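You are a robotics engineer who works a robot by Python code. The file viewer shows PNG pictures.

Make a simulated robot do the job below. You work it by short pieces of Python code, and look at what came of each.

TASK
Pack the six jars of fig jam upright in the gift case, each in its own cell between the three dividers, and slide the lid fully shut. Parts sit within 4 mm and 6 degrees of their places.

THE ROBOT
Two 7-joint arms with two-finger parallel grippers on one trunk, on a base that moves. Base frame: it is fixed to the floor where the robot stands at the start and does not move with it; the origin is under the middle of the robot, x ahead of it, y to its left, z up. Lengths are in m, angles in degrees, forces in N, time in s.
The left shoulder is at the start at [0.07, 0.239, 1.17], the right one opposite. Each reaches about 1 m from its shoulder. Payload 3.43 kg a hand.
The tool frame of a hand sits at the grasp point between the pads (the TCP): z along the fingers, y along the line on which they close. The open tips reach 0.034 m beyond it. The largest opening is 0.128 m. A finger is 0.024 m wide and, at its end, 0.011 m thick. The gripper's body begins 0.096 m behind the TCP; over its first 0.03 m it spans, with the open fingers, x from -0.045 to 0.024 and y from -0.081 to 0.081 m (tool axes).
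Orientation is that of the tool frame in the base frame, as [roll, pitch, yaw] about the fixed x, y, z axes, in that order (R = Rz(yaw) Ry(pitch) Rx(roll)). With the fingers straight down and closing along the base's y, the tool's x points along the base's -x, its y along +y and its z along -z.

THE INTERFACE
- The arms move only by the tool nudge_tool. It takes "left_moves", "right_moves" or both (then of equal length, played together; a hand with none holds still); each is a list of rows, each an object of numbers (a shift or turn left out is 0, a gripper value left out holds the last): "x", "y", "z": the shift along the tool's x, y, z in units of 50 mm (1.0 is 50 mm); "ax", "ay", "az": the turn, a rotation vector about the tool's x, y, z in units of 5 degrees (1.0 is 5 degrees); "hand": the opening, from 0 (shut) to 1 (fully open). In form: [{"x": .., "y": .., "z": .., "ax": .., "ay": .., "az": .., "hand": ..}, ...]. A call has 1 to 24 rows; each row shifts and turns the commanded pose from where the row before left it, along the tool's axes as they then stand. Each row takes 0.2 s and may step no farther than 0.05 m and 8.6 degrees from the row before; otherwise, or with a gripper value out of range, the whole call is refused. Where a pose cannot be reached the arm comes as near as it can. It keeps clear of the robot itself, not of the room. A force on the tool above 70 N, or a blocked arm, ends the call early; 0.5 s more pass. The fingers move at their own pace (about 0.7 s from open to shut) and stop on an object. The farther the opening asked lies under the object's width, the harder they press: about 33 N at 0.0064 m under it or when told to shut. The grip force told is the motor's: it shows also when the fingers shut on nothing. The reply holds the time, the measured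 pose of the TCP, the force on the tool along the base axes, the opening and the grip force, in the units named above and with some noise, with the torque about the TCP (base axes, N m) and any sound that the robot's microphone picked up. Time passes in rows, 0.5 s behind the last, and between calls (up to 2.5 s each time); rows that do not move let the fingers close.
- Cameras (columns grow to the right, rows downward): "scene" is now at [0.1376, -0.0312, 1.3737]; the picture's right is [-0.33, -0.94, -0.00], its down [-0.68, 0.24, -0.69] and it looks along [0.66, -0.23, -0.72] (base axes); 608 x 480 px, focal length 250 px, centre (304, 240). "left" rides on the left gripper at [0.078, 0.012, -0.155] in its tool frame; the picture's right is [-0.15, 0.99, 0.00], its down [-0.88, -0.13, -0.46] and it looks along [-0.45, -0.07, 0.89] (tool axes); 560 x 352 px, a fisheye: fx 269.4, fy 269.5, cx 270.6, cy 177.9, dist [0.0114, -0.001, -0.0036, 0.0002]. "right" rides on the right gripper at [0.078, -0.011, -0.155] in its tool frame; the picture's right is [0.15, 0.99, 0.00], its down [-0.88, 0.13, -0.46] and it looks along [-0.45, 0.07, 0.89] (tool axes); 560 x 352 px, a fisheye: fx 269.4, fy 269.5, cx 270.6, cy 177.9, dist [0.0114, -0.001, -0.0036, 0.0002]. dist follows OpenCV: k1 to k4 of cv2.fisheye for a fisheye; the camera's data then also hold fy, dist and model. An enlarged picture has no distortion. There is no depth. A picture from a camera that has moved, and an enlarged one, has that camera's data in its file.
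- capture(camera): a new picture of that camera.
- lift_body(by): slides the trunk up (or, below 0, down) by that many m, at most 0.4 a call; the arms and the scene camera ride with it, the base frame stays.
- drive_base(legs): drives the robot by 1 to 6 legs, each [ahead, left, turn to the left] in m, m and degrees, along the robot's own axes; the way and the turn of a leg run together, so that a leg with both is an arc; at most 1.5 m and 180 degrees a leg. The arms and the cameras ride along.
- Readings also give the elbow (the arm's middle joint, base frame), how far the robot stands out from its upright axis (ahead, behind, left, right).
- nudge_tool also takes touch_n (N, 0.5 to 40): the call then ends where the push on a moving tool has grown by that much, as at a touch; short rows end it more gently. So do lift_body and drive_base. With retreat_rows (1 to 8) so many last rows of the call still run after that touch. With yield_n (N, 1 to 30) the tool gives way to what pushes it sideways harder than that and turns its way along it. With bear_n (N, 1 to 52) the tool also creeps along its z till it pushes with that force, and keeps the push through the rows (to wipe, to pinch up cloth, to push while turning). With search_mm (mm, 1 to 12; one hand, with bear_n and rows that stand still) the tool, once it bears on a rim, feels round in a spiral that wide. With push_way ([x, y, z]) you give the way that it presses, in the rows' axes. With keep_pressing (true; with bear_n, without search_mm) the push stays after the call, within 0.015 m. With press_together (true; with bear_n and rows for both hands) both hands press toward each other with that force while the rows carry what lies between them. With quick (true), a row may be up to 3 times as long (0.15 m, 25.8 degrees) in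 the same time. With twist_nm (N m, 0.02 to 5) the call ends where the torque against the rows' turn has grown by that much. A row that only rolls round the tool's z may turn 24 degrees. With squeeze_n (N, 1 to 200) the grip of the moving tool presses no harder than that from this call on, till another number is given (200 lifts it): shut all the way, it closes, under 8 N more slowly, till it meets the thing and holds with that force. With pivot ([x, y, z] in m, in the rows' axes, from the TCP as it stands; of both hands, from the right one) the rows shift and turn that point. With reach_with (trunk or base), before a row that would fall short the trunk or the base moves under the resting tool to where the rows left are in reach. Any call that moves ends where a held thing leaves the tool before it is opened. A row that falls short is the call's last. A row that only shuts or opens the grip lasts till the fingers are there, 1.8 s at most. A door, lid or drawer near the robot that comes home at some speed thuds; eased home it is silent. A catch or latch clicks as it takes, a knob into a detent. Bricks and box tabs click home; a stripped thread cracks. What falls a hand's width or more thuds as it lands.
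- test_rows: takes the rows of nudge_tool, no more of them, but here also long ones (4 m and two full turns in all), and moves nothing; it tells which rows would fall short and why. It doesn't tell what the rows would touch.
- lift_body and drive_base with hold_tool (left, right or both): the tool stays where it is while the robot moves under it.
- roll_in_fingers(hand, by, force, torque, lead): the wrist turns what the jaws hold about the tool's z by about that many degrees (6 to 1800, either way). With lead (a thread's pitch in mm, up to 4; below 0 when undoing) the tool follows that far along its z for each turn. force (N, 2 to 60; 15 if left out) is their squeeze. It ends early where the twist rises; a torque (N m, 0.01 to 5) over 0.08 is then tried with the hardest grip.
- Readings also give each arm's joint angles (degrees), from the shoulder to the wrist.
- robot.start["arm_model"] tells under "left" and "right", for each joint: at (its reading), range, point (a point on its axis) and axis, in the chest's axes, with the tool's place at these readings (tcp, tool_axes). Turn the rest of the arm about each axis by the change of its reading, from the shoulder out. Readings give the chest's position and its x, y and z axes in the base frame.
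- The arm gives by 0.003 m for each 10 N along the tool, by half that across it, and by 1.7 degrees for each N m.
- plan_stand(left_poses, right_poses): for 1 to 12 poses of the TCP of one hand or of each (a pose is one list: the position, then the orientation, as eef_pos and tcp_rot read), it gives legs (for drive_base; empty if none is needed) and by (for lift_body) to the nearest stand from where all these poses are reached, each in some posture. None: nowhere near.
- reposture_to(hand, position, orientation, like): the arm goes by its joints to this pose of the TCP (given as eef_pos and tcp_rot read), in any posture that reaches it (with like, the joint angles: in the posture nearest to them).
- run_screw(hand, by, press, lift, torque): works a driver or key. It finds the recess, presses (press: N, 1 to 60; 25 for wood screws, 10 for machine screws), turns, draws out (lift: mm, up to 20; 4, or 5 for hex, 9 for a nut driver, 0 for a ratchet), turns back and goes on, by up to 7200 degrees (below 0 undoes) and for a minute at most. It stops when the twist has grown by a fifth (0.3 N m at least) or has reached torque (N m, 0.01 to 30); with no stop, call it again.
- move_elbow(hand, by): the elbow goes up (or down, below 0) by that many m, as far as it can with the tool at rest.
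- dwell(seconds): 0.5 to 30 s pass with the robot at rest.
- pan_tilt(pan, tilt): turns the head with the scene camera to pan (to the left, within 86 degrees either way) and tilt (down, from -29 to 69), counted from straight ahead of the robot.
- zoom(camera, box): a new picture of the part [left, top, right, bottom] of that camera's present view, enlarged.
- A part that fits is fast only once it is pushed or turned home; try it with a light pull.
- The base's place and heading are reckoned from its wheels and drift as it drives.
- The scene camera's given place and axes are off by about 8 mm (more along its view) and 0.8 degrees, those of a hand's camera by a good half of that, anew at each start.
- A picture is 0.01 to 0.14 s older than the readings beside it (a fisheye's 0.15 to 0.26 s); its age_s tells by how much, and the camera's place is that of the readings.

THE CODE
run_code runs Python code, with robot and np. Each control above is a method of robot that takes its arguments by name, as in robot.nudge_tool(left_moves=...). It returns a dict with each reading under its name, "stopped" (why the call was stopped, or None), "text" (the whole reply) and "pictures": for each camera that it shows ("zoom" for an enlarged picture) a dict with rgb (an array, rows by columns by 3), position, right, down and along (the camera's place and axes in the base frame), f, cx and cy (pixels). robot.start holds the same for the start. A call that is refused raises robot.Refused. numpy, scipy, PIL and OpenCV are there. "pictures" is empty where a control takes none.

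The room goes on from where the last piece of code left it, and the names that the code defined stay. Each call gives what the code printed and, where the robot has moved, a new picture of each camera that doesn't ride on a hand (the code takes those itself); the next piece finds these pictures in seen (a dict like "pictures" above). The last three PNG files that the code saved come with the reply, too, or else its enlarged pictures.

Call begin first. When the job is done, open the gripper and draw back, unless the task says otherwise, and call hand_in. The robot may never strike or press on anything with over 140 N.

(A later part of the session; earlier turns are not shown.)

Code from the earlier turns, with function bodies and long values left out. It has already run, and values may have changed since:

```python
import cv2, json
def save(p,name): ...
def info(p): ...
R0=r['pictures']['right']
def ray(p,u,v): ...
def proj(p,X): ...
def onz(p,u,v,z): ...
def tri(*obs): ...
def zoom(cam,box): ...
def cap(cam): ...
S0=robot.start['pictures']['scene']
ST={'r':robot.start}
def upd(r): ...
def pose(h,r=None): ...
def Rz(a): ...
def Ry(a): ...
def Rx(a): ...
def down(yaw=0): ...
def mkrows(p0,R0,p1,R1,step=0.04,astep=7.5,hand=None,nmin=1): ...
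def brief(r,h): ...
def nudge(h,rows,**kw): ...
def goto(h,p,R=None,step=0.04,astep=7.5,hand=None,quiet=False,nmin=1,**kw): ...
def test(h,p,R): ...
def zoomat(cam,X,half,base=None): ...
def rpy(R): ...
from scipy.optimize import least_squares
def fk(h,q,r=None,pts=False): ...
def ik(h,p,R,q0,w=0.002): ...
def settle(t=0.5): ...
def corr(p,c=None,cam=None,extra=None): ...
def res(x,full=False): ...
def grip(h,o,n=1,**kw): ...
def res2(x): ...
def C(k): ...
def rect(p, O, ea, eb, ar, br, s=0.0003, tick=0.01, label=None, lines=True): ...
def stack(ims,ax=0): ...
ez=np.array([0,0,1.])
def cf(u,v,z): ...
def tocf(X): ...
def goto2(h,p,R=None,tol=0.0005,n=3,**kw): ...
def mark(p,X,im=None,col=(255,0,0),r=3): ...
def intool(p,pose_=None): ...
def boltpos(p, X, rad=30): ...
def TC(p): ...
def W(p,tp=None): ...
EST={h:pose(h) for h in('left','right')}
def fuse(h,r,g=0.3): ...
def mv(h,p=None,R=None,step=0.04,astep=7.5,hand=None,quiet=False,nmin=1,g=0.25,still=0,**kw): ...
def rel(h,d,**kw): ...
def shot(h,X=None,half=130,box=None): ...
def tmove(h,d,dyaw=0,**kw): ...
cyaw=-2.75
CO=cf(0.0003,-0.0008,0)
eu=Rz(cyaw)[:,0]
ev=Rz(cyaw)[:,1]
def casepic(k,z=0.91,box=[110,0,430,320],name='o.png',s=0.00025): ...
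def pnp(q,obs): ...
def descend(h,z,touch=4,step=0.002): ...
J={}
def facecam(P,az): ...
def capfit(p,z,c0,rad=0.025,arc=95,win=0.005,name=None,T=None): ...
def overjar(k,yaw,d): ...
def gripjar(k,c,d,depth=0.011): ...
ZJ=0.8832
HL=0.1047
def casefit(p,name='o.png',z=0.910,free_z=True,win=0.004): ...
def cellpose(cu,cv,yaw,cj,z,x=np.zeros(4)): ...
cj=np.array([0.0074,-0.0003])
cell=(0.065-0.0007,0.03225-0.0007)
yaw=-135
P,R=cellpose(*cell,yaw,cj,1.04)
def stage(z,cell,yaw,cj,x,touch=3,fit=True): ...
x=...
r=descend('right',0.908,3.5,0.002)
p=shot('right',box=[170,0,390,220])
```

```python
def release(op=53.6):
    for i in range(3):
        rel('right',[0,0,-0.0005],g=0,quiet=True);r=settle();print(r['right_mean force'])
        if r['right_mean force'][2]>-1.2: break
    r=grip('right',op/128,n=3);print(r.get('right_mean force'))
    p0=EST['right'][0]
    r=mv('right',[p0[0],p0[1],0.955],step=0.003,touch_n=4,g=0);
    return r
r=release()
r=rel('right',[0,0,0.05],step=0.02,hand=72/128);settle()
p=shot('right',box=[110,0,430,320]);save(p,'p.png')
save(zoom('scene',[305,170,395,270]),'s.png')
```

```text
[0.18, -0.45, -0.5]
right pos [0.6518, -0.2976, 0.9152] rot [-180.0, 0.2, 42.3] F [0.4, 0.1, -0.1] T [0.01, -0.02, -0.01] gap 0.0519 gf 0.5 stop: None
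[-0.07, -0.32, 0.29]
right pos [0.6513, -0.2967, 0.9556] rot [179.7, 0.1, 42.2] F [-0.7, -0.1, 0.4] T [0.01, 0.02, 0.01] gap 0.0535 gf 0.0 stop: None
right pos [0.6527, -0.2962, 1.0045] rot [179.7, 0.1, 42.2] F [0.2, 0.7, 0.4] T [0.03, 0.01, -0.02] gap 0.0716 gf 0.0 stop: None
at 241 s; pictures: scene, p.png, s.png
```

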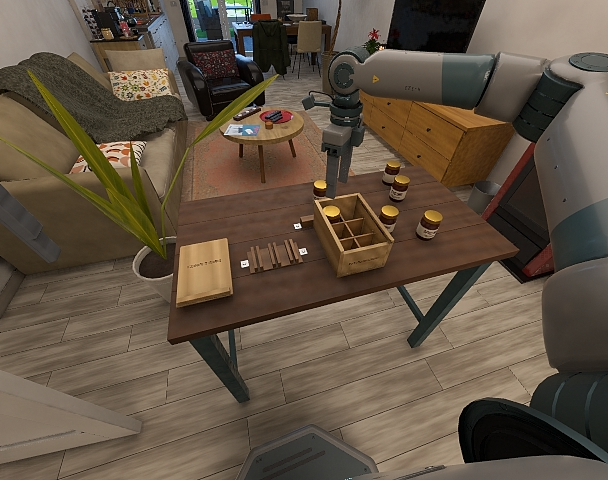

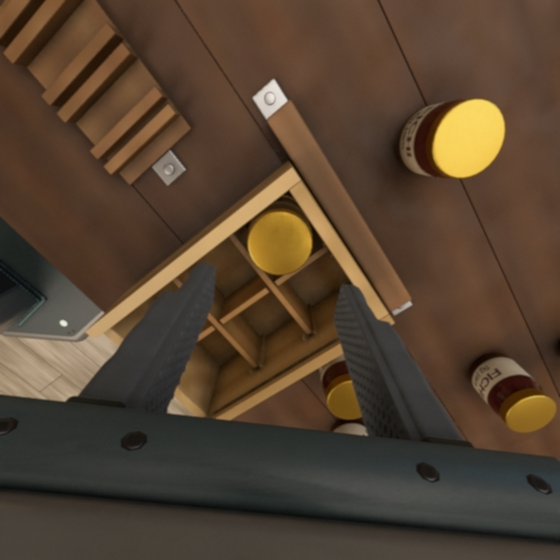

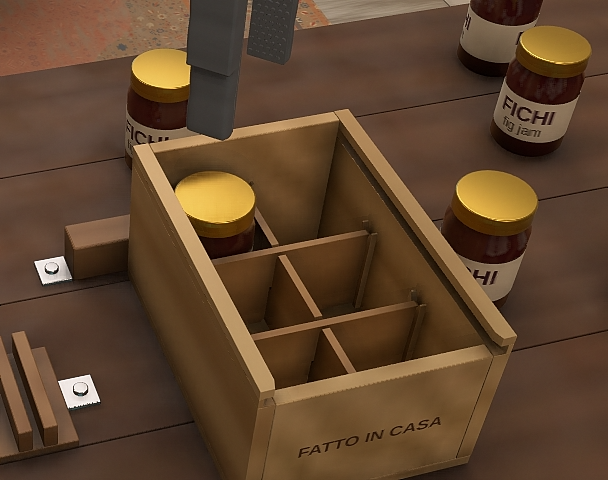

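```python
def fetch(k,yaw,d):
    p0=EST['right'][0]
    if p0[2]<1.015: mv('right',[p0[0],p0[1],1.02],quiet=True,step=0.02)
    c=overjar(k,yaw,d)
    assert np.linalg.norm(c-[d,0])<0.006
    c=gripjar(k,c,d,depth=0.0105)
    assert c is not None and 0.047<ST['r']['right_finger_gap']<0.052
    zg=EST['right'][0][2]
    r=rel('right',[0,0,0.02],step=0.005,quiet=True);r=settle();print(r['right_mean force'])
    assert r['right_mean force'][2]<-1.8
    r=mv('right',[*EST['right'][0][:2],1.04],step=0.015,quiet=True);r=settle();print(r['right_mean force'])
    p=shot('right',box=[190,20,370,200]);c=capfit(p,zg-ZJ+0.0005,[d,0],arc=55,name='o2.png')
    return c
def carry(cell,yaw,cj):
    P,R=cellpose(*cell,yaw,cj,1.04)
    r=mv('right',P,R,step=0.02,astep=6,quiet=True);r=mv('right',P-[0,0,0.015],R,step=0.02);settle(0.7)
    p=shot('right',box=[110,0,430,320]);x=casefit(p)
    assert np.abs(x[:2]).max()<0.004
    r,x=stage(0.985,cell,yaw,cj,x)
    if not r['stopped']: r,x=stage(0.95,cell,yaw,cj,x)
    p=shot('right',box=[170,0,390,220]);save(p,'p.png')
    save(zoom('scene',[305,170,395,280]),'s.png')
    return r,x
CO=cf(0.0005,0.0012,0);cyaw-=0.1;eu=Rz(cyaw)[:,0];ev=Rz(cyaw)[:,1]
cj=fetch('B',-45,0.0073)
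cell=(-0.0643,0.0318);yaw=-45
r,x=carry(cell,yaw,cj)
```

```text
right pos [0.6173, -0.4694, 0.9595] rot [180.0, -0.3, 135.0] F [-0.7, -0.1, -0.2] T [-0.01, 0.03, 0.01] gap 0.0716 gf 0.1 stop: None
cap fit mm [6.4021 0.1913] n 61 mad 0.1 free [ 5.9304  0.2919 24.6083]
right pos [0.6195, -0.4689, 0.907] rot [180.0, -0.3, 135.0] F [0.0, -0.2, -0.3] T [0.04, 0.01, -0.02] gap 0.0716 gf 0.1 stop: None
cap fit mm [ 8.5812 -0.5066] n 61 mad 0.1 free [ 7.9434 -0.4344 24.4494]
right pos [0.6174, -0.4709, 0.9071] rot [180.0, -0.3, 135.0] F [-0.2, -0.5, -0.3] T [-0.01, 0.01, -0.02] gap 0.0564 gf 0.1 stop: None
right pos [0.6172, -0.4706, 0.9072] rot [-180.0, 0.0, 135.0] F [-0.1, -0.1, 1.1] T [0.02, 0.11, 0.0] gap 0.0497 gf 33.3 stop: None
[-0.13, 0.01, 0.32]
cap fit mm [ 7.74   -0.2998] n 61 mad 0.1 free [ 7.0342 -0.2239 24.3778]
[-0.05, -0.09, -2.93]
[0.16, 0.22, -2.88]
cap fit mm [ 7.4238 -0.2879] n 61 mad 0.01 free [ 6.8687 -0.2221 24.5114]
right pos [0.534, -0.2894, 1.0259] rot [-179.8, -0.1, 132.1] F [-0.5, -0.5, -3.1] T [-0.01, -0.03, 0.03] gap 0.0497 gf 32.9 stop: None
case du,dv -1.0 -1.0 mm, dyaw -0.04, dz -0.5; inliers 121/138 (u-edges 32)
right pos [0.5337, -0.2908, 0.9852] rot [-179.8, 0.0, 132.1] F [0.1, 0.2, -3.2] T [0.01, 0.01, 0.0] gap 0.0497 gf 33.1 stop: None
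 mean F [-0.44, 0.34, -3.45] T [-0.04, -0.07, 0.0] est [ 0.5333 -0.2911  0.985 ]
case du,dv -0.5 -0.3 mm, dyaw -0.02, dz -0.1; inliers 108/112 (u-edges 22)
right pos [0.5343, -0.2907, 0.9498] rot [-179.8, 0.0, 132.1] F [0.4, 0.5, -2.7] T [0.0, -0.03, -0.01] gap 0.0497 gf 33.4 stop: None
 mean F [0.1, -0.03, -2.95] T [0.01, -0.01, 0.0] est [ 0.5338 -0.2905  0.95  ]
case du,dv -1.0 -0.3 mm, dyaw -0.01, dz -0.1; inliers 95/97 (u-edges 21)
at 271 s; pictures: scene, o.png, p.png, s.png
```

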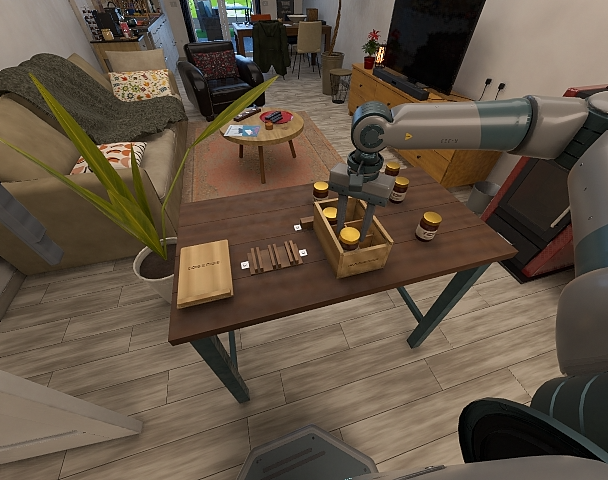

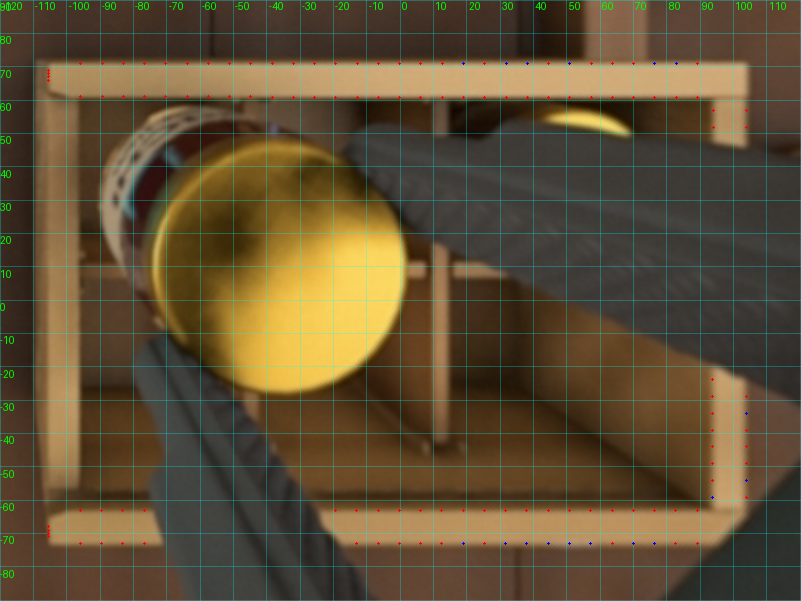

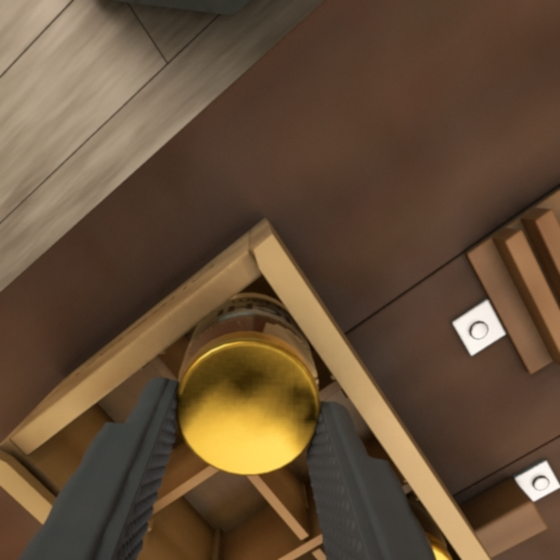

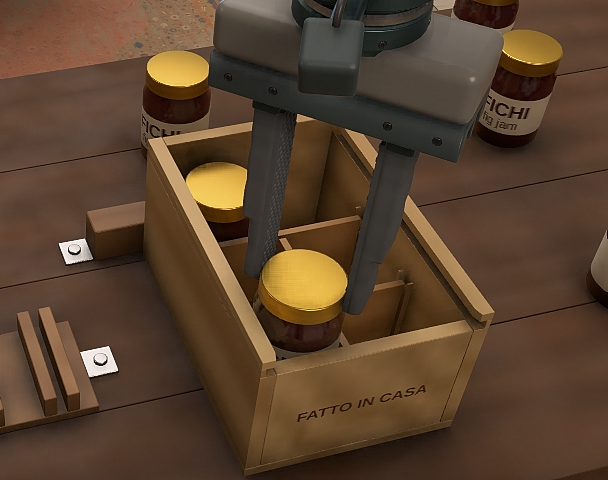

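```python
def setdown(zmax=0.9175):
    r=descend('right',0.908,3.5,0.002)
    p=shot('right',box=[170,0,390,220]);save(p,'p0.png')
    if not r['stopped'] or EST['right'][0][2]>zmax:
        print('NOT at the floor');save(zoom('scene',[305,170,395,280]),'s.png');return False
    r=release()
    if not r['stopped']:
        r=rel('right',[0,0,0.065],step=0.02,hand=72/128);settle()
    p=shot('right',box=[110,0,430,320]);save(p,'p.png')
    save(zoom('scene',[305,170,395,280]),'s.png');return True
setdown()
```

```text
right pos [0.5337, -0.2901, 0.9147] rot [-179.8, 0.0, 132.1] F [0.2, 0.6, -2.4] T [-0.03, -0.02, -0.01] gap 0.0497 gf 32.5 stop: stopped in row 20 (right hand): the force on the tool changed by as much as was asked; the commanded pose now lies on the row's line, as far along as the tool got
 mean F [0.0, -0.28, -3.03] T [0.0, -0.04, 0.04] est [ 0.5338 -0.2905  0.9147]
[0.64, 0.19, -1.49]
[0.87, 0.54, -0.73]
right pos [0.5337, -0.2901, 0.9134] rot [-180.0, 0.0, 132.1] F [0.3, -0.4, 0.3] T [0.0, -0.03, -0.02] gap 0.0531 gf 0.0 stop: None
[0.11, 0.07, -0.02]
right pos [0.5334, -0.2906, 0.9559] rot [-180.0, 0.0, 132.1] F [0.6, -0.9, -0.2] T [0.03, -0.01, 0.0] gap 0.0531 gf 0.0 stop: None
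right pos [0.5339, -0.2917, 1.0205] rot [-179.8, -0.1, 132.1] F [-0.5, 0.4, -0.2] T [0.01, -0.01, -0.04] gap 0.0713 gf 0.0 stop: None
at 284 s; pictures: scene, p0.png, p.png, s.png
```

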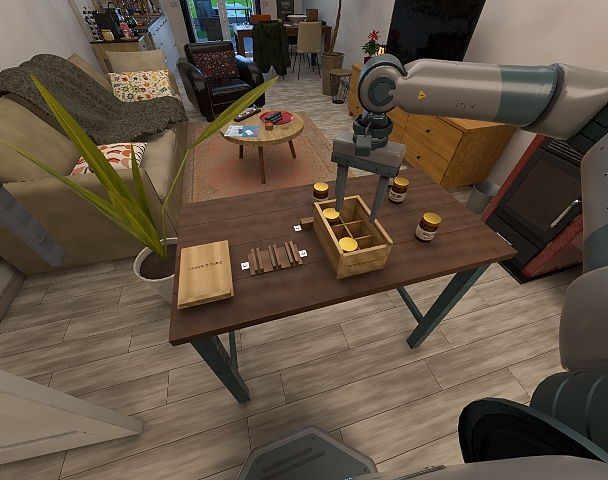

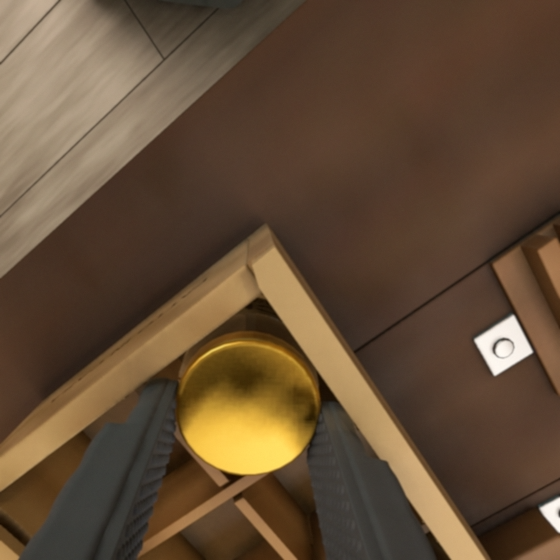

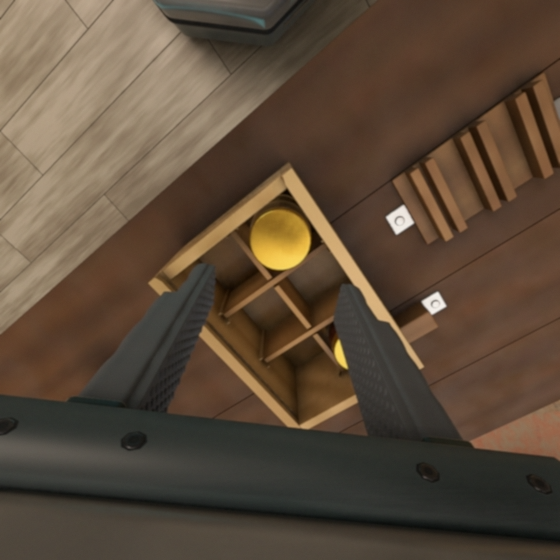

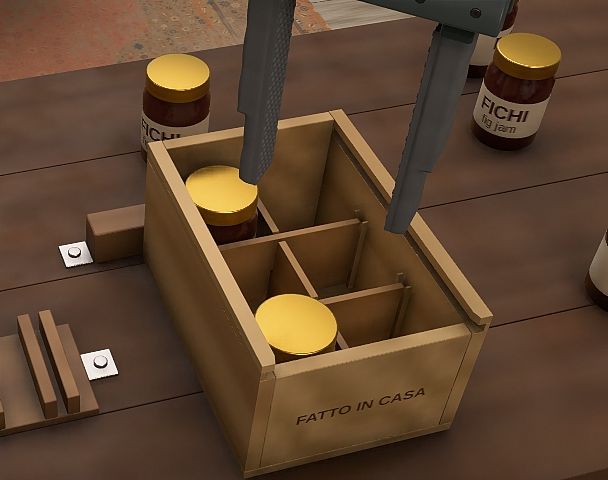

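```python
cj=fetch('C',-135,-0.0073)
cell=(-0.0643,-0.0317);yaw=-135
r,x=carry(cell,yaw,cj)
```

```text
right pos [0.5578, -0.5667, 0.9602] rot [-179.9, 0.0, 45.3] F [0.0, -1.1, -0.6] T [0.0, 0.01, 0.03] gap 0.0713 gf 0.1 stop: None
cap fit mm [-10.0501   0.513 ] n 61 mad 0.0 free [-10.1793   0.5233  24.8977]
right pos [0.5558, -0.5692, 0.9084] rot [-179.9, 0.0, 45.3] F [-0.7, 0.3, 0.0] T [-0.04, 0.03, 0.02] gap 0.0713 gf 0.2 stop: None
cap fit mm [-6.2691 -0.4298] n 61 mad 0.01 free [-6.4373 -0.4127 24.8571]
right pos [0.5559, -0.5688, 0.9087] rot [179.8, -0.2, 45.2] F [0.0, -0.7, 0.2] T [0.02, 0.02, -0.01] gap 0.0562 gf 0.0 stop: None
right pos [0.5561, -0.569, 0.9088] rot [179.9, -0.3, 45.2] F [0.8, 0.5, -0.1] T [0.01, 0.0, -0.01] gap 0.0492 gf 33.2 stop: None
[-0.25, 0.52, 0.54]
cap fit mm [-6.8426 -0.4821] n 61 mad 0.08 free [-7.1317 -0.4491 24.7547]
[0.22, 0.0, -2.88]
[-0.15, 0.26, -2.99]
cap fit mm [-7.0993 -0.4605] n 61 mad 0.07 free [-7.256  -0.4435 24.8671]
right pos [0.5333, -0.3431, 1.0268] rot [179.8, -0.1, 41.7] F [-0.3, -0.5, -3.6] T [0.01, 0.02, -0.01] gap 0.0492 gf 33.0 stop: None
case du,dv -1.6 0.3 mm, dyaw 0.22, dz -0.0; inliers 146/146 (u-edges 51)
right pos [0.5293, -0.3445, 0.9842] rot [179.7, 0.1, 42.2] F [-0.1, 1.2, -3.7] T [0.02, -0.01, -0.01] gap 0.0492 gf 32.1 stop: None
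 mean F [0.08, 0.32, -3.07] T [0.01, 0.0, 0.04] est [ 0.5305 -0.3441  0.985 ]
case du,dv -1.1 0.5 mm, dyaw -0.18, dz 0.9; inliers 127/133 (u-edges 46)
right pos [0.5316, -0.345, 0.949] rot [179.7, 0.1, 42.2] F [-0.4, 0.5, -2.9] T [-0.03, -0.05, 0.03] gap 0.0492 gf 33.0 stop: None
 mean F [0.14, -0.07, -2.65] T [0.03, -0.03, 0.0] est [ 0.5308 -0.3434  0.95  ]
case du,dv -1.1 0.6 mm, dyaw -0.08, dz -0.0; inliers 121/130 (u-edges 33)
at 314 s; pictures: scene, o.png, p.png, s.png
```

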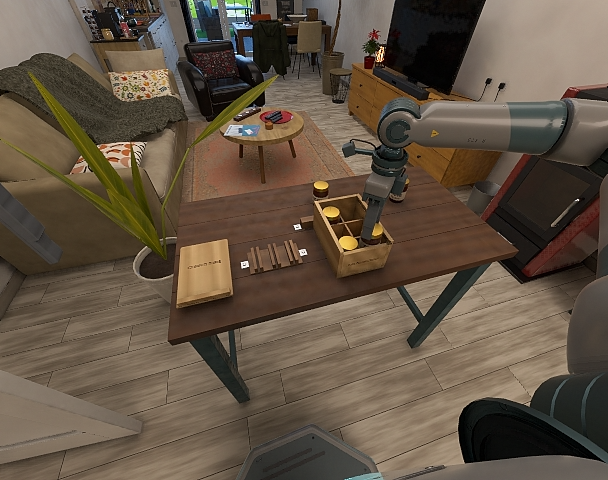

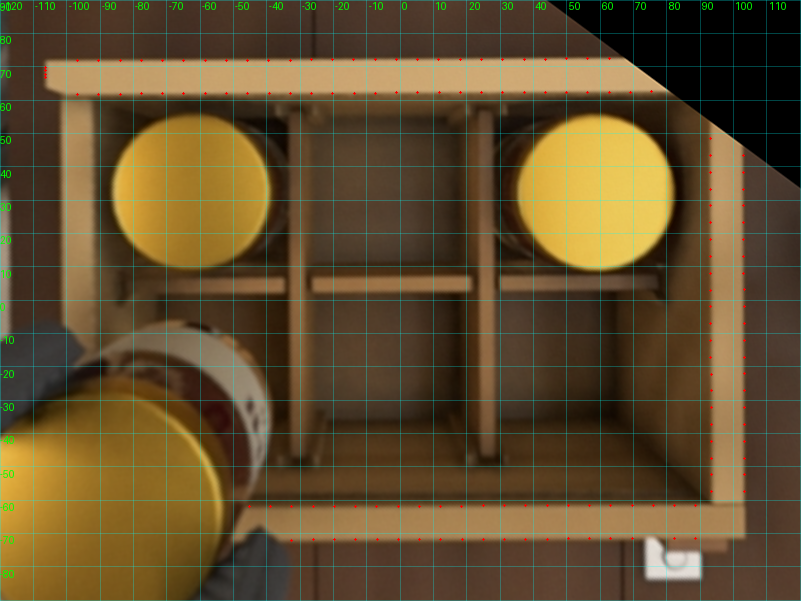

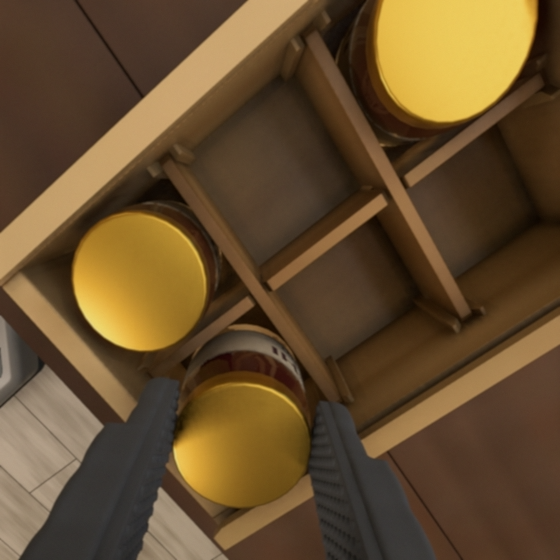

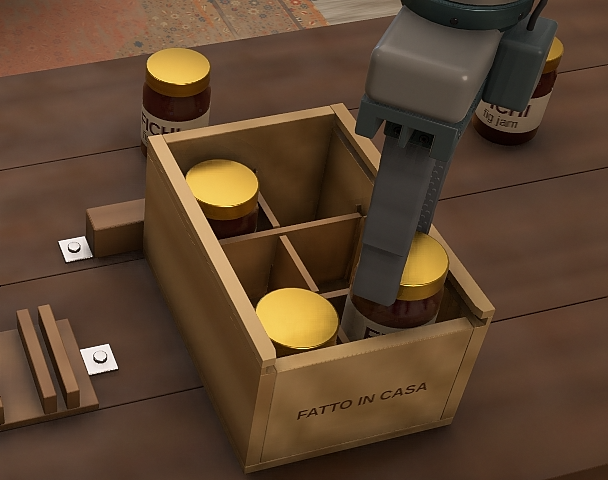

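```python
setdown()
```

```text
right pos [0.5316, -0.3441, 0.9158] rot [179.8, 0.1, 42.2] F [0.1, 0.1, -2.4] T [-0.01, -0.01, 0.02] gap 0.0492 gf 33.0 stop: stopped in row 20 (right hand): the force on the tool changed by as much as was asked; the commanded pose now lies on the row's line, as far along as the tool got
 mean F [-0.07, 0.22, -2.79] T [0.02, 0.0, 0.01] est [ 0.5308 -0.3434  0.9158]
[-0.14, -0.08, -2.26]
[-0.23, -0.08, -0.64]
right pos [0.5318, -0.3425, 0.9167] rot [179.7, 0.1, 42.2] F [-0.3, -0.3, -0.2] T [-0.01, -0.01, -0.03] gap 0.0536 gf 0.0 stop: None
[0.15, -0.04, 0.01]
right pos [0.5316, -0.3432, 0.956] rot [179.7, 0.1, 42.2] F [-0.6, -0.7, 0.0] T [-0.02, -0.01, 0.01] gap 0.0536 gf 0.1 stop: None
right pos [0.5315, -0.3433, 1.0206] rot [179.7, 0.1, 42.2] F [-0.2, -0.3, 0.2] T [-0.01, -0.03, 0.0] gap 0.0723 gf 0.1 stop: None
at 327 s; pictures: scene, p0.png, p.png, s.png
```

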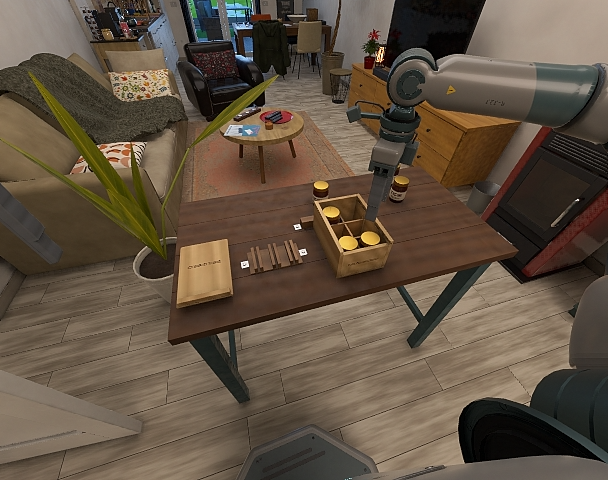

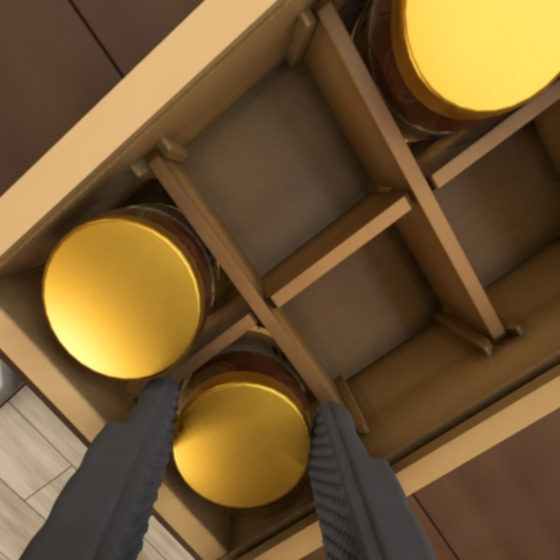

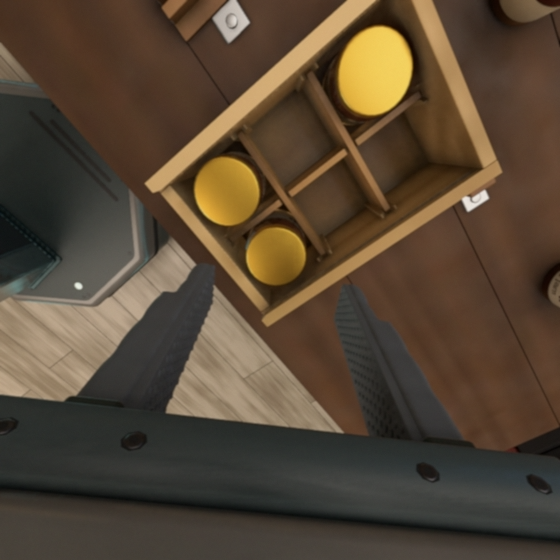

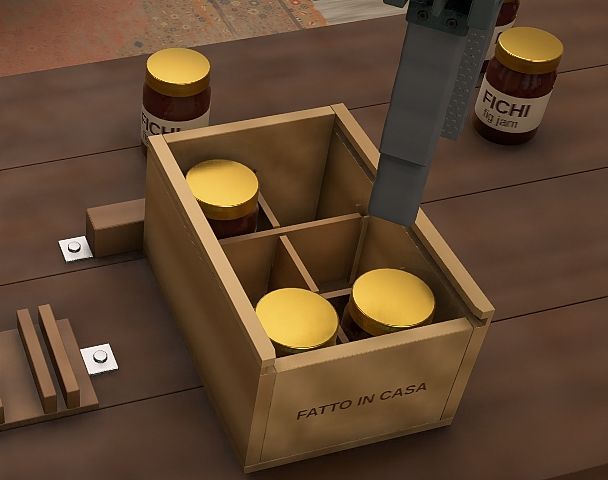

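```python
S=seen['scene']
print('left leg foot',onz(S,243,401,0),'right leg foot',onz(S,413,347,0))
print('right rear? ',onz(S,398,290,0.15))
print('base front corner', tri((S0,310,425),(R0,417,70)), tri((S0,377,465),(R0,360,58)))
print('table edge',onz(S,168,342,0.8),onz(S,517,253,0.8),onz(S,410,167,0.8),onz(S,181,205,0.8))
ps=[[J[k][0],J[k][1],z]+rpy(down(-90)) for k in 'DEF' for z in (0.908,1.04)]+[[0.59,-0.29,0.915]+rpy(down(-90)),[0.59,-0.29,1.04]+rpy(down(-90))]
r=robot.plan_stand(right_poses=ps);print(r['text'])
print(ST['r']['stands out'],ST['r']['robot x, y, heading'])
```

```text
left leg foot [0.489  0.1513 0.    ] right leg foot [ 0.4375 -0.7585  0.    ]
right rear?  [ 0.703  -0.7945  0.15  ]
base front corner (array([ 0.2529, -0.0751,  0.5677]), [0.0208, 0.0208]) (array([ 0.1935, -0.219 ,  0.5024]), [0.0891, 0.0891])
table edge [0.4562 0.1885 0.8   ] [ 0.3965 -0.8046  0.8   ] [ 0.9318 -0.8043  0.8   ] [0.9778 0.1575 0.8   ]
legs: [[0.225, -0.15, 0.0]]
by: 0.0
[0.601, 0.299, 0.657, 0.672] [0.0013, -0.001, 0.2]
at 327 s; pictures: scene
```

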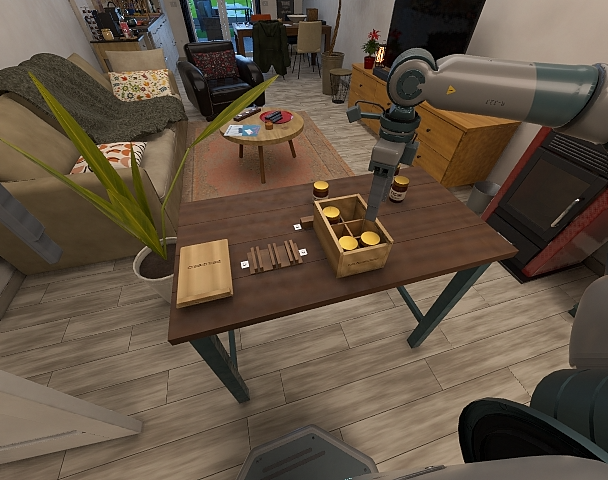

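```python
r=mv('right',[0.52,-0.30,1.08],down(-180)@Ry(-20),hand=1);settle(0.7)
b1=cap('right');save(b1,'r1.png')
r=mv('right',[0.50,-0.52,1.08],down(-215)@Ry(-20));settle(0.7)
b2=cap('right');save(b2,'r2.png')
```

```text
right pos [0.5197, -0.3009, 1.08] rot [179.9, 19.7, 0.0] F [-0.1, 0.1, -0.1] T [-0.02, -0.02, -0.02] gap 0.1281 gf 0.1 stop: None
right pos [0.5008, -0.5205, 1.0797] rot [-180.0, 20.2, -34.9] F [-0.4, 0.0, 1.1] T [0.0, 0.04, 0.02] gap 0.1281 gf 0.2 stop: None
at 332 s; pictures: scene, r1.png, r2.png
```

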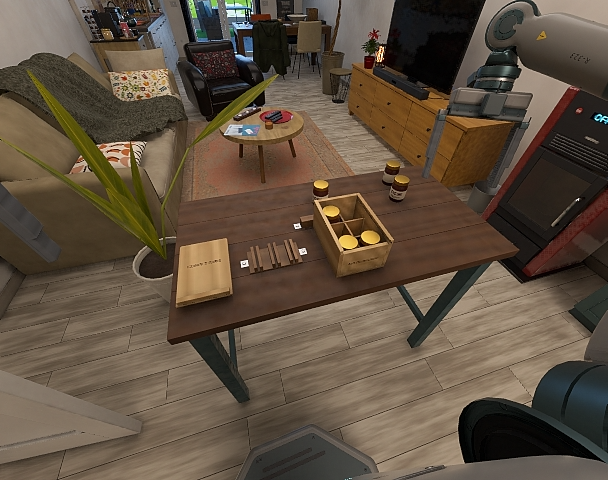

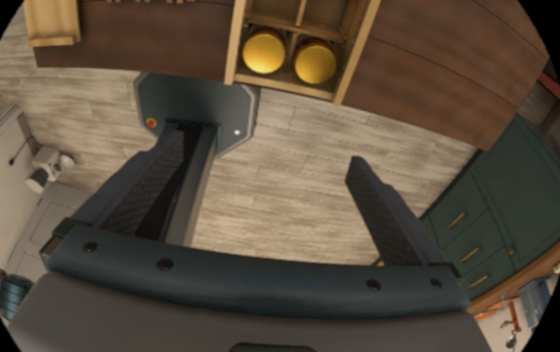

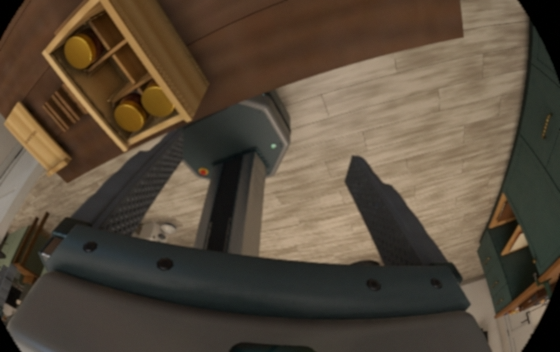

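```python
B1,B2=corr(b1,cam='right'),corr(b2,cam='right')
X,e=tri((B1,237,132),(B2,273,146));print('lamp',X,e, 'column foot',tri((B1,219,127),(B2,258,152)))
print('base front',onz(S0,310,425,X[2]),onz(S0,377,465,X[2]),onz(S0,250,455,X[2]))
print('cabinet foot',onz(B1,480,152,0),onz(B1,420,218,0))
r=mv('right',[0.52,-0.36,1.08],down(-90),hand=72/128)
r=upd(robot.drive_base(legs=[[0.10,-0.20,0]]));print(r['text'])
r=settle(1.0)
for h in EST: EST[h]=pose(h)
```

```text
lamp [-0.078  -0.2012  0.264 ] [0.0, 0.0] column foot (array([-0.0835, -0.1168,  0.2487]), [0.0073, 0.0073])
base front [ 0.2685 -0.0989  0.264 ] [ 0.0953 -0.2709  0.264 ] [0.2579 0.1204 0.264 ]
cabinet foot [-0.0943 -1.7877  0.    ] [-0.8669 -1.7156  0.    ]
right pos [0.5188, -0.3613, 1.0806] rot [-179.8, 0.2, 89.9] F [0.4, 0.0, -0.1] T [0.03, 0.01, 0.01] gap 0.072 gf 0.1 stop: None
time_s: 337.9
left_eef_pos: [0.5807, 0.0982, 1.1204]
left_tcp_rot: [-179.8, -0.1, 179.9]
left_contact_force: [0.8, 0.3, 0.4]
left_ft_torque: [0.04, -0.01, 0.02]
left_finger_gap: 0.1279
left_gripper_force: 0.0
left_joint angles: [109.3, 57.2, -82.1, 118.9, -68.5, 105.3, -114.6]
left_elbow: [0.4158, 0.3793, 1.2543]
right_eef_pos: [0.6195, -0.5634, 1.0811]
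right_tcp_rot: [-179.8, -0.1, 89.8]
right_contact_force: [-0.2, -0.2, -0.4]
right_ft_torque: [0.06, 0.01, 0.0]
right_finger_gap: 0.072
right_gripper_force: 0.1
right_joint angles: [112.7, 61.4, -94.8, 112.2, -74.2, 99.8, -38.2]
right_elbow: [0.3841, -0.7972, 1.255]
trunk travel left (down, up): [-0.645, 0.295]
robot x, y, heading: [0.0991, -0.2034, -0.3]
stands out: [0.586, 0.299, 0.655, 0.677]
chest position: [0.1046, -0.2018, 1.165]
chest axes: [[1.0, -0.002, -0.0039], [0.002, 1.0, 0.001], [0.0039, -0.001, 1.0]]
head pan, tilt: [-19.2, 45.8]
at 339 s; pictures: scene
```

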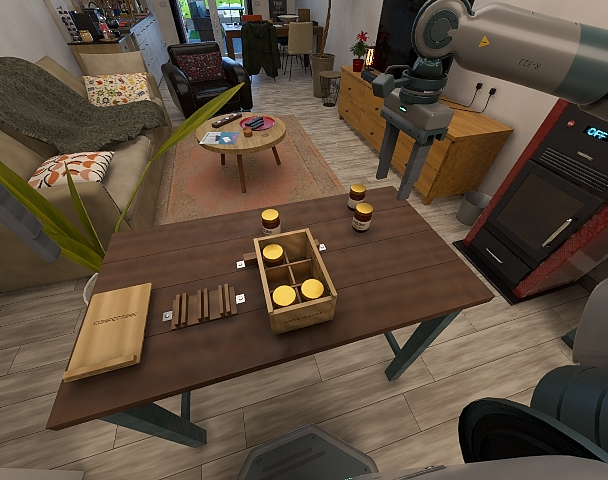

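```python
r=mv('right',cf(0.0,-0.05,1.03),down(-90),hand=1);settle(0.7)
p=shot('right',box=[110,0,430,320]);x=casefit(p,win=0.006);save(p,'p.png')
```

```text
right pos [0.589, -0.3691, 1.0282] rot [-179.8, 0.0, 89.7] F [0.0, -0.8, -0.2] T [0.02, 0.0, 0.0] gap 0.128 gf 0.0 stop: None
case du,dv -1.2 -0.9 mm, dyaw 0.02, dz 1.3; inliers 174/183 (u-edges 61)
at 341 s; pictures: scene, o.png, p.png
```

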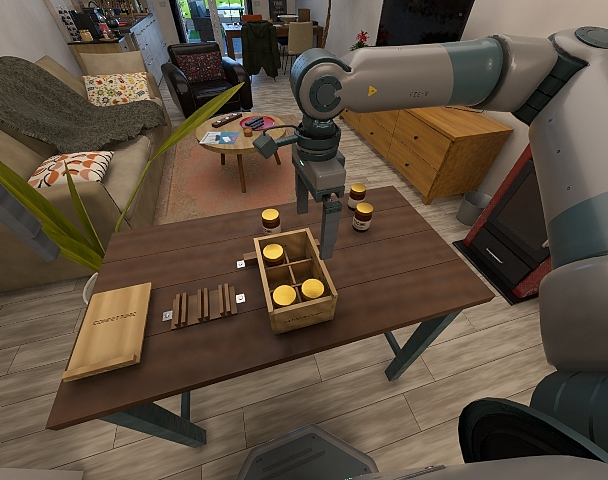

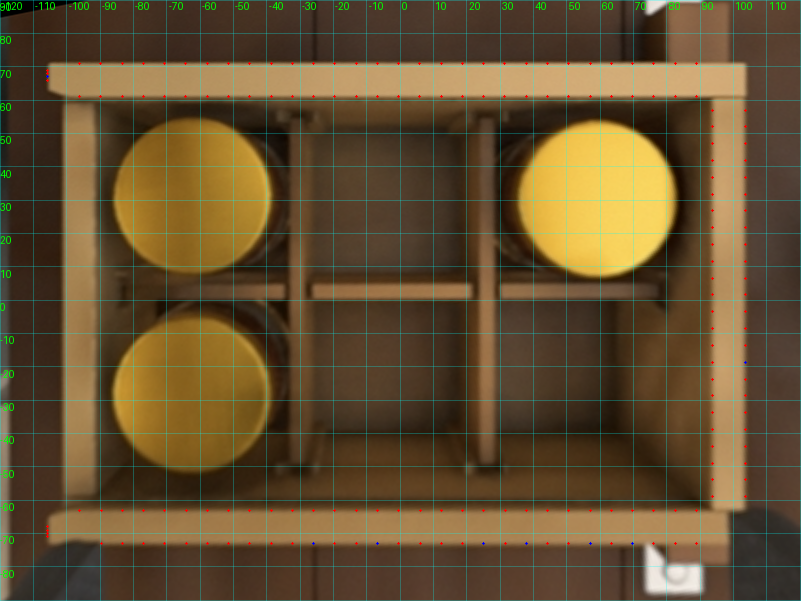

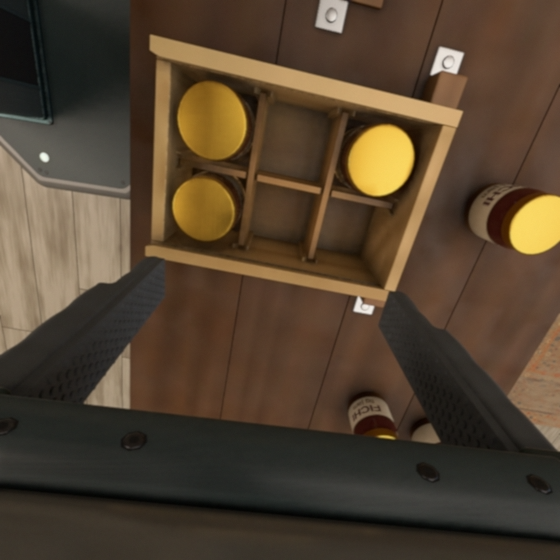

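```python
def setcase(du,dv,dyaw=0):
    global CO,cyaw,eu,ev
    CO=cf(du,dv,0);cyaw+=dyaw;eu=Rz(cyaw)[:,0];ev=Rz(cyaw)[:,1]
setcase(-0.001,-0.0009)
SB=[235,195,345,340]
def carry(cell,yaw,cj):
    P,R=cellpose(*cell,yaw,cj,1.04)
    r=mv('right',P,R,step=0.02,astep=6,quiet=True);r=mv('right',P-[0,0,0.015],R,step=0.02);settle(0.7)
    p=shot('right',box=[110,0,430,320]);x=casefit(p)
    assert np.abs(x[:2]).max()<0.004
    r,x=stage(0.985,cell,yaw,cj,x)
    if not r['stopped']: r,x=stage(0.95,cell,yaw,cj,x)
    p=shot('right',box=[170,0,390,220]);save(p,'p.png')
    save(zoom('scene',SB),'s.png')
    return r,x
def setdown(zmax=0.9175):
    r=descend('right',0.908,3.5,0.002)
    p=shot('right',box=[170,0,390,220]);save(p,'p0.png')
    if not r['stopped'] or EST['right'][0][2]>zmax:
        print('NOT at the floor');save(zoom('scene',SB),'s.png');return False
    r=release()
    if not r['stopped']:
        r=rel('right',[0,0,0.065],step=0.02,hand=72/128);settle()
    p=shot('right',box=[110,0,430,320]);save(p,'p.png')
    save(zoom('scene',SB),'s.png');return True
cj=fetch('F',-45,-0.0073)
cell=(0.0643,-0.0317);yaw=-45
r,x=carry(cell,yaw,cj)
```

```text
right pos [0.8019, -0.3183, 0.9596] rot [-180.0, -0.1, 135.1] F [0.5, -0.4, 0.0] T [0.02, 0.03, -0.02] gap 0.0717 gf 0.1 stop: None
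cap fit mm [-7.377   1.7962] n 61 mad 0.1 free [-7.7477  1.8547 24.7018]
right pos [0.8039, -0.3155, 0.9074] rot [179.9, 0.1, 135.0] F [0.3, 0.6, 0.1] T [0.0, 0.02, -0.04] gap 0.0717 gf 0.1 stop: None
cap fit mm [-6.8514 -0.7341] n 61 mad 0.0 free [-7.2495 -0.6952 24.6588]
right pos [0.8035, -0.3163, 0.9064] rot [-179.9, 0.1, 135.0] F [-0.2, -1.0, 0.7] T [0.02, -0.01, 0.0] gap 0.0558 gf 0.0 stop: None
right pos [0.8031, -0.3165, 0.9064] rot [180.0, 0.1, 135.0] F [0.2, -0.7, -1.0] T [-0.01, -0.07, -0.07] gap 0.0497 gf 32.9 stop: None
[0.15, -0.29, 0.08]
cap fit mm [-6.2673 -0.2745] n 61 mad 0.0 free [-6.7016 -0.2306 24.6191]
[-0.04, -0.35, -2.96]
[0.12, -0.24, -2.71]
cap fit mm [-6.6128 -0.2395] n 61 mad 0.0 free [-6.962  -0.203  24.6946]
right pos [0.6493, -0.3493, 1.0245] rot [179.9, 0.1, 132.3] F [-0.3, -0.3, -2.2] T [0.02, 0.03, 0.0] gap 0.0497 gf 33.2 stop: None
case du,dv -0.4 0.2 mm, dyaw -0.23, dz 0.6; inliers 128/128 (u-edges 36)
right pos [0.6476, -0.3501, 0.9853] rot [179.9, 0.0, 132.0] F [0.6, 0.0, -3.4] T [0.03, 0.01, 0.04] gap 0.0497 gf 33.4 stop: None
 mean F [-0.04, 0.16, -2.8] T [-0.03, 0.0, 0.02] est [ 0.6486 -0.3507  0.985 ]
case du,dv 0.2 -0.1 mm, dyaw 0.21, dz -0.7; inliers 116/119 (u-edges 31)
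right pos [0.6494, -0.3503, 0.9515] rot [179.9, 0.0, 131.9] F [-0.5, 0.0, -2.4] T [0.02, -0.01, -0.01] gap 0.0497 gf 33.2 stop: None
 mean F [0.05, -0.22, -2.59] T [0.02, 0.02, -0.01] est [ 0.6495 -0.3505  0.95  ]
case du,dv -0.1 -0.3 mm, dyaw 0.06, dz -0.4; inliers 115/115 (u-edges 31)
at 368 s; pictures: scene, o.png, p.png, s.png
```

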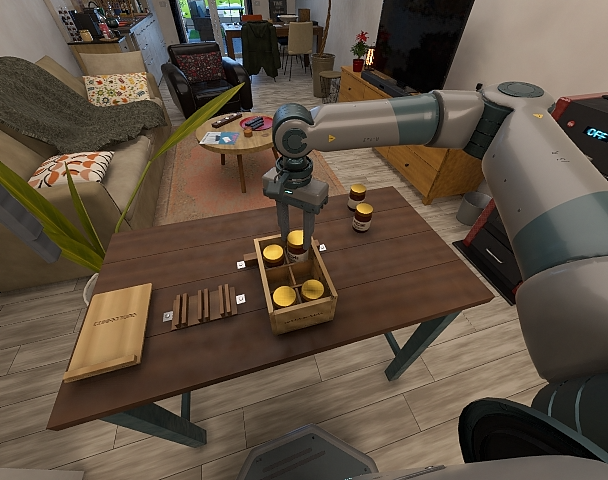

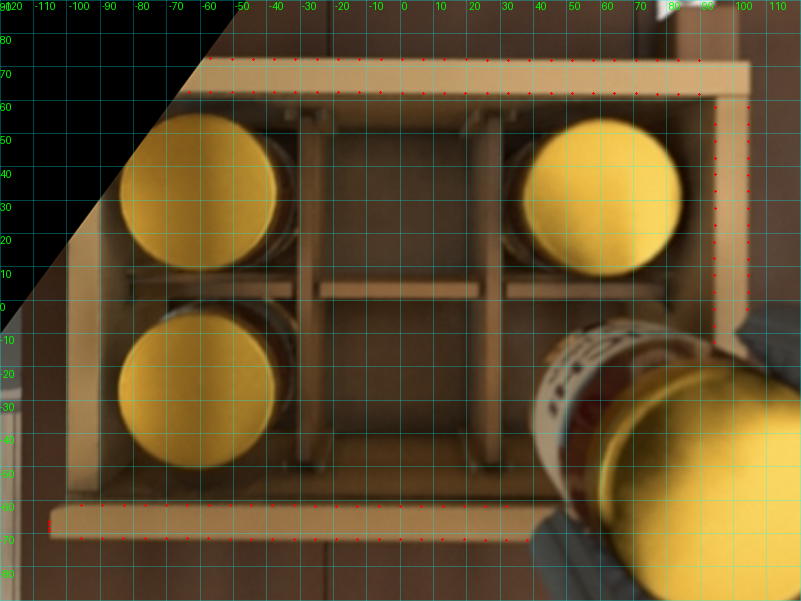

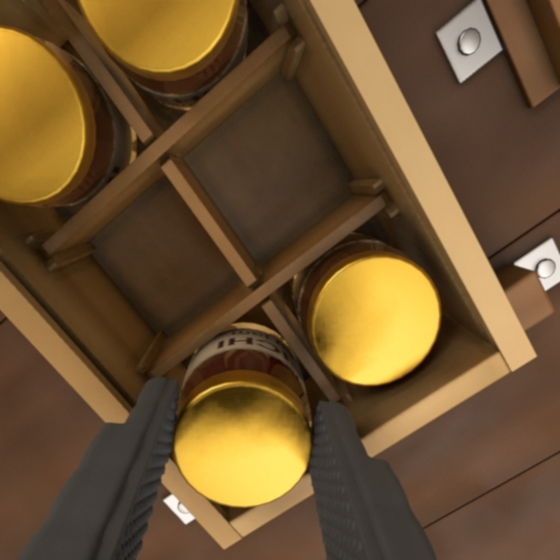

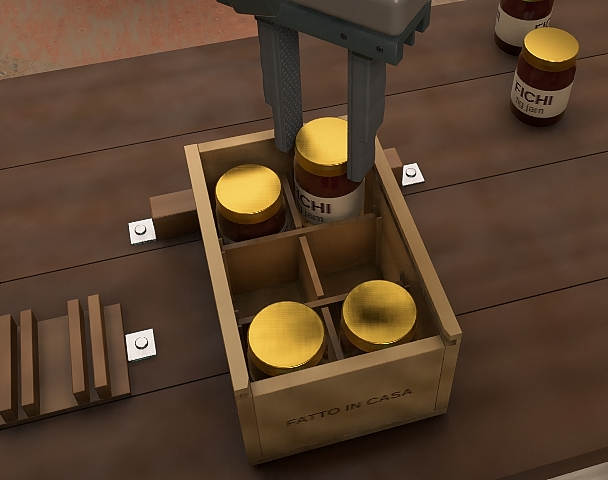

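```python
setdown()
```

```text
right pos [0.649, -0.351, 0.9159] rot [179.9, 0.0, 131.9] F [-0.1, 0.6, -3.6] T [0.0, -0.03, -0.02] gap 0.0497 gf 33.3 stop: stopped in row 20 (right hand): the force on the tool changed by as much as was asked; the commanded pose now lies on the row's line, as far along as the tool got
 mean F [-0.3, 0.21, -2.91] T [-0.01, -0.03, 0.01] est [ 0.6495 -0.3505  0.9159]
[-0.42, 0.29, -1.42]
[-0.29, 0.34, -0.23]
right pos [0.6486, -0.3508, 0.9139] rot [-180.0, 0.1, 131.7] F [0.3, -0.5, 1.0] T [0.01, -0.01, 0.0] gap 0.0537 gf 0.1 stop: None
[-0.18, -0.04, -0.29]
right pos [0.6493, -0.3514, 0.9548] rot [180.0, 0.1, 131.9] F [0.0, 0.6, 0.8] T [-0.03, 0.04, -0.02] gap 0.0537 gf 0.0 stop: None
right pos [0.6491, -0.3506, 1.019] rot [180.0, 0.0, 131.9] F [-0.1, 0.0, 0.1] T [0.0, 0.0, -0.01] gap 0.0715 gf 0.1 stop: None
at 381 s; pictures: scene, p0.png, p.png, s.png
```

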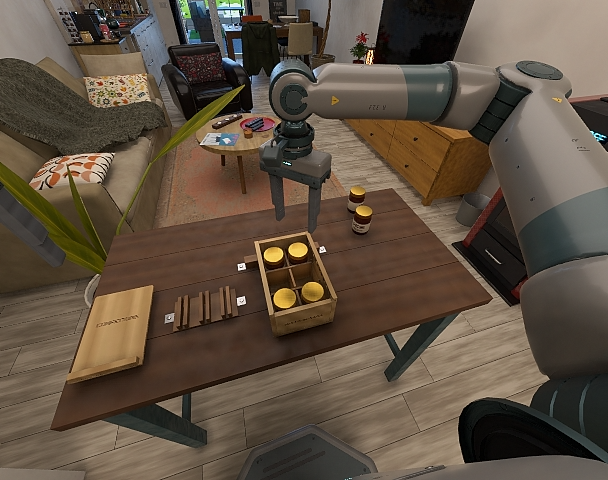

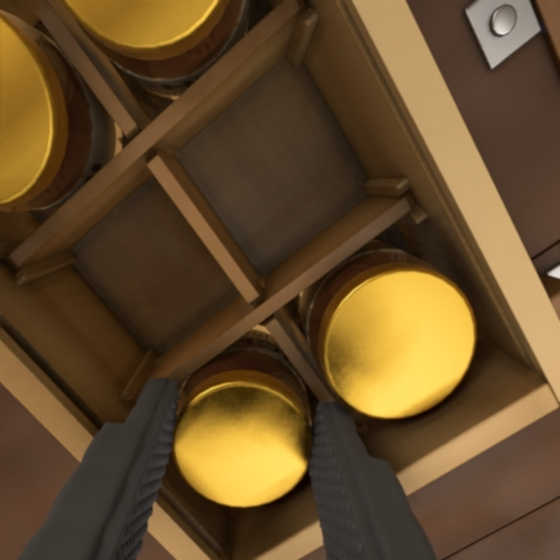

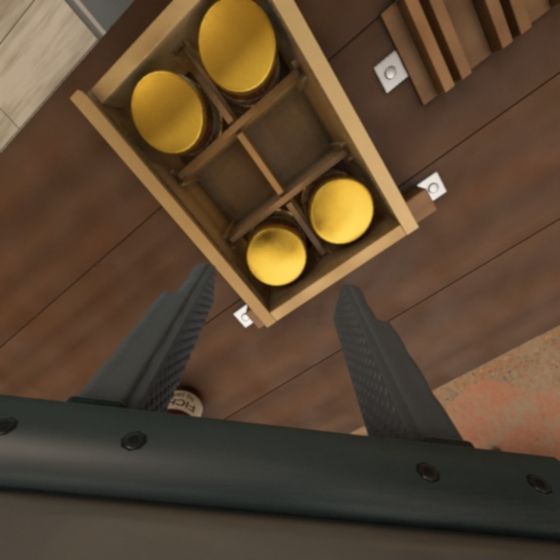

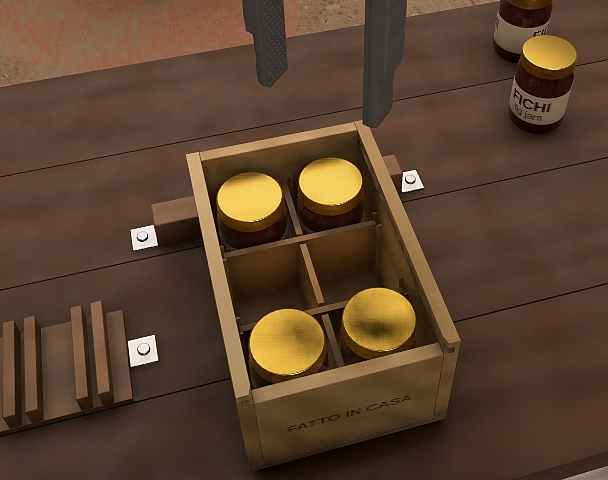

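```python
cj=fetch('D',-90,0.0)
cell=(0.0,-0.03225);yaw=-90
r,x=carry(cell,yaw,cj)
```

```text
right pos [0.744, -0.5989, 0.9598] rot [-180.0, -0.1, 89.7] F [-0.7, 0.7, 0.5] T [0.0, 0.01, 0.01] gap 0.0715 gf 0.1 stop: None
cap fit mm [-1.4175  0.9773] n 61 mad 0.01 free [-1.4928  0.9884 24.9393]
right pos [0.7463, -0.6004, 0.9072] rot [-179.9, -0.1, 89.6] F [0.7, 0.4, -0.9] T [0.03, -0.01, 0.0] gap 0.0715 gf 0.0 stop: None
cap fit mm [ 0.0893 -0.1138] n 61 mad 0.0 free [-0.186  -0.0827 24.7639]
right pos [0.7462, -0.5992, 0.9072] rot [-179.9, -0.2, 89.7] F [-0.5, -0.5, 0.4] T [-0.01, -0.01, 0.02] gap 0.0556 gf 0.0 stop: None
right pos [0.7463, -0.5995, 0.9073] rot [-179.8, -0.2, 89.9] F [0.4, 0.9, 1.2] T [0.07, -0.04, 0.02] gap 0.0498 gf 33.1 stop: None
[0.45, 0.37, 0.19]
cap fit mm [-0.1238 -0.5641] n 61 mad 0.0 free [-0.3245 -0.543  24.8232]
[0.31, -0.2, -2.36]
[0.1, 0.03, -2.68]
cap fit mm [-0.3729 -0.4806] n 61 mad 0.02 free [-0.7053 -0.4397 24.7075]
right pos [0.588, -0.3516, 1.0242] rot [-179.9, 0.2, 87.2] F [-0.4, -0.2, -3.3] T [-0.03, 0.02, 0.01] gap 0.0498 gf 33.2 stop: None
case du,dv 0.3 0.4 mm, dyaw -0.32, dz -0.2; inliers 120/124 (u-edges 55)
right pos [0.5896, -0.3526, 0.9861] rot [-179.9, 0.1, 87.3] F [0.8, -0.2, -3.9] T [0.02, -0.03, -0.02] gap 0.0498 gf 32.9 stop: None
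 mean F [-0.25, 0.0, -2.86] T [-0.01, 0.03, -0.02] est [ 0.5901 -0.3522  0.985 ]
case du,dv -0.2 0.6 mm, dyaw -0.33, dz -1.0; inliers 133/140 (u-edges 63)
right pos [0.5893, -0.3527, 0.9516] rot [-179.9, 0.1, 87.3] F [0.4, -0.6, -2.5] T [0.0, -0.01, 0.01] gap 0.0498 gf 32.9 stop: None
 mean F [0.24, 0.16, -2.93] T [-0.01, -0.04, 0.01] est [ 0.5896 -0.352   0.95  ]
case du,dv -0.4 0.8 mm, dyaw -0.33, dz -1.1; inliers 140/151 (u-edges 55)
at 409 s; pictures: scene, o.png, p.png, s.png
```

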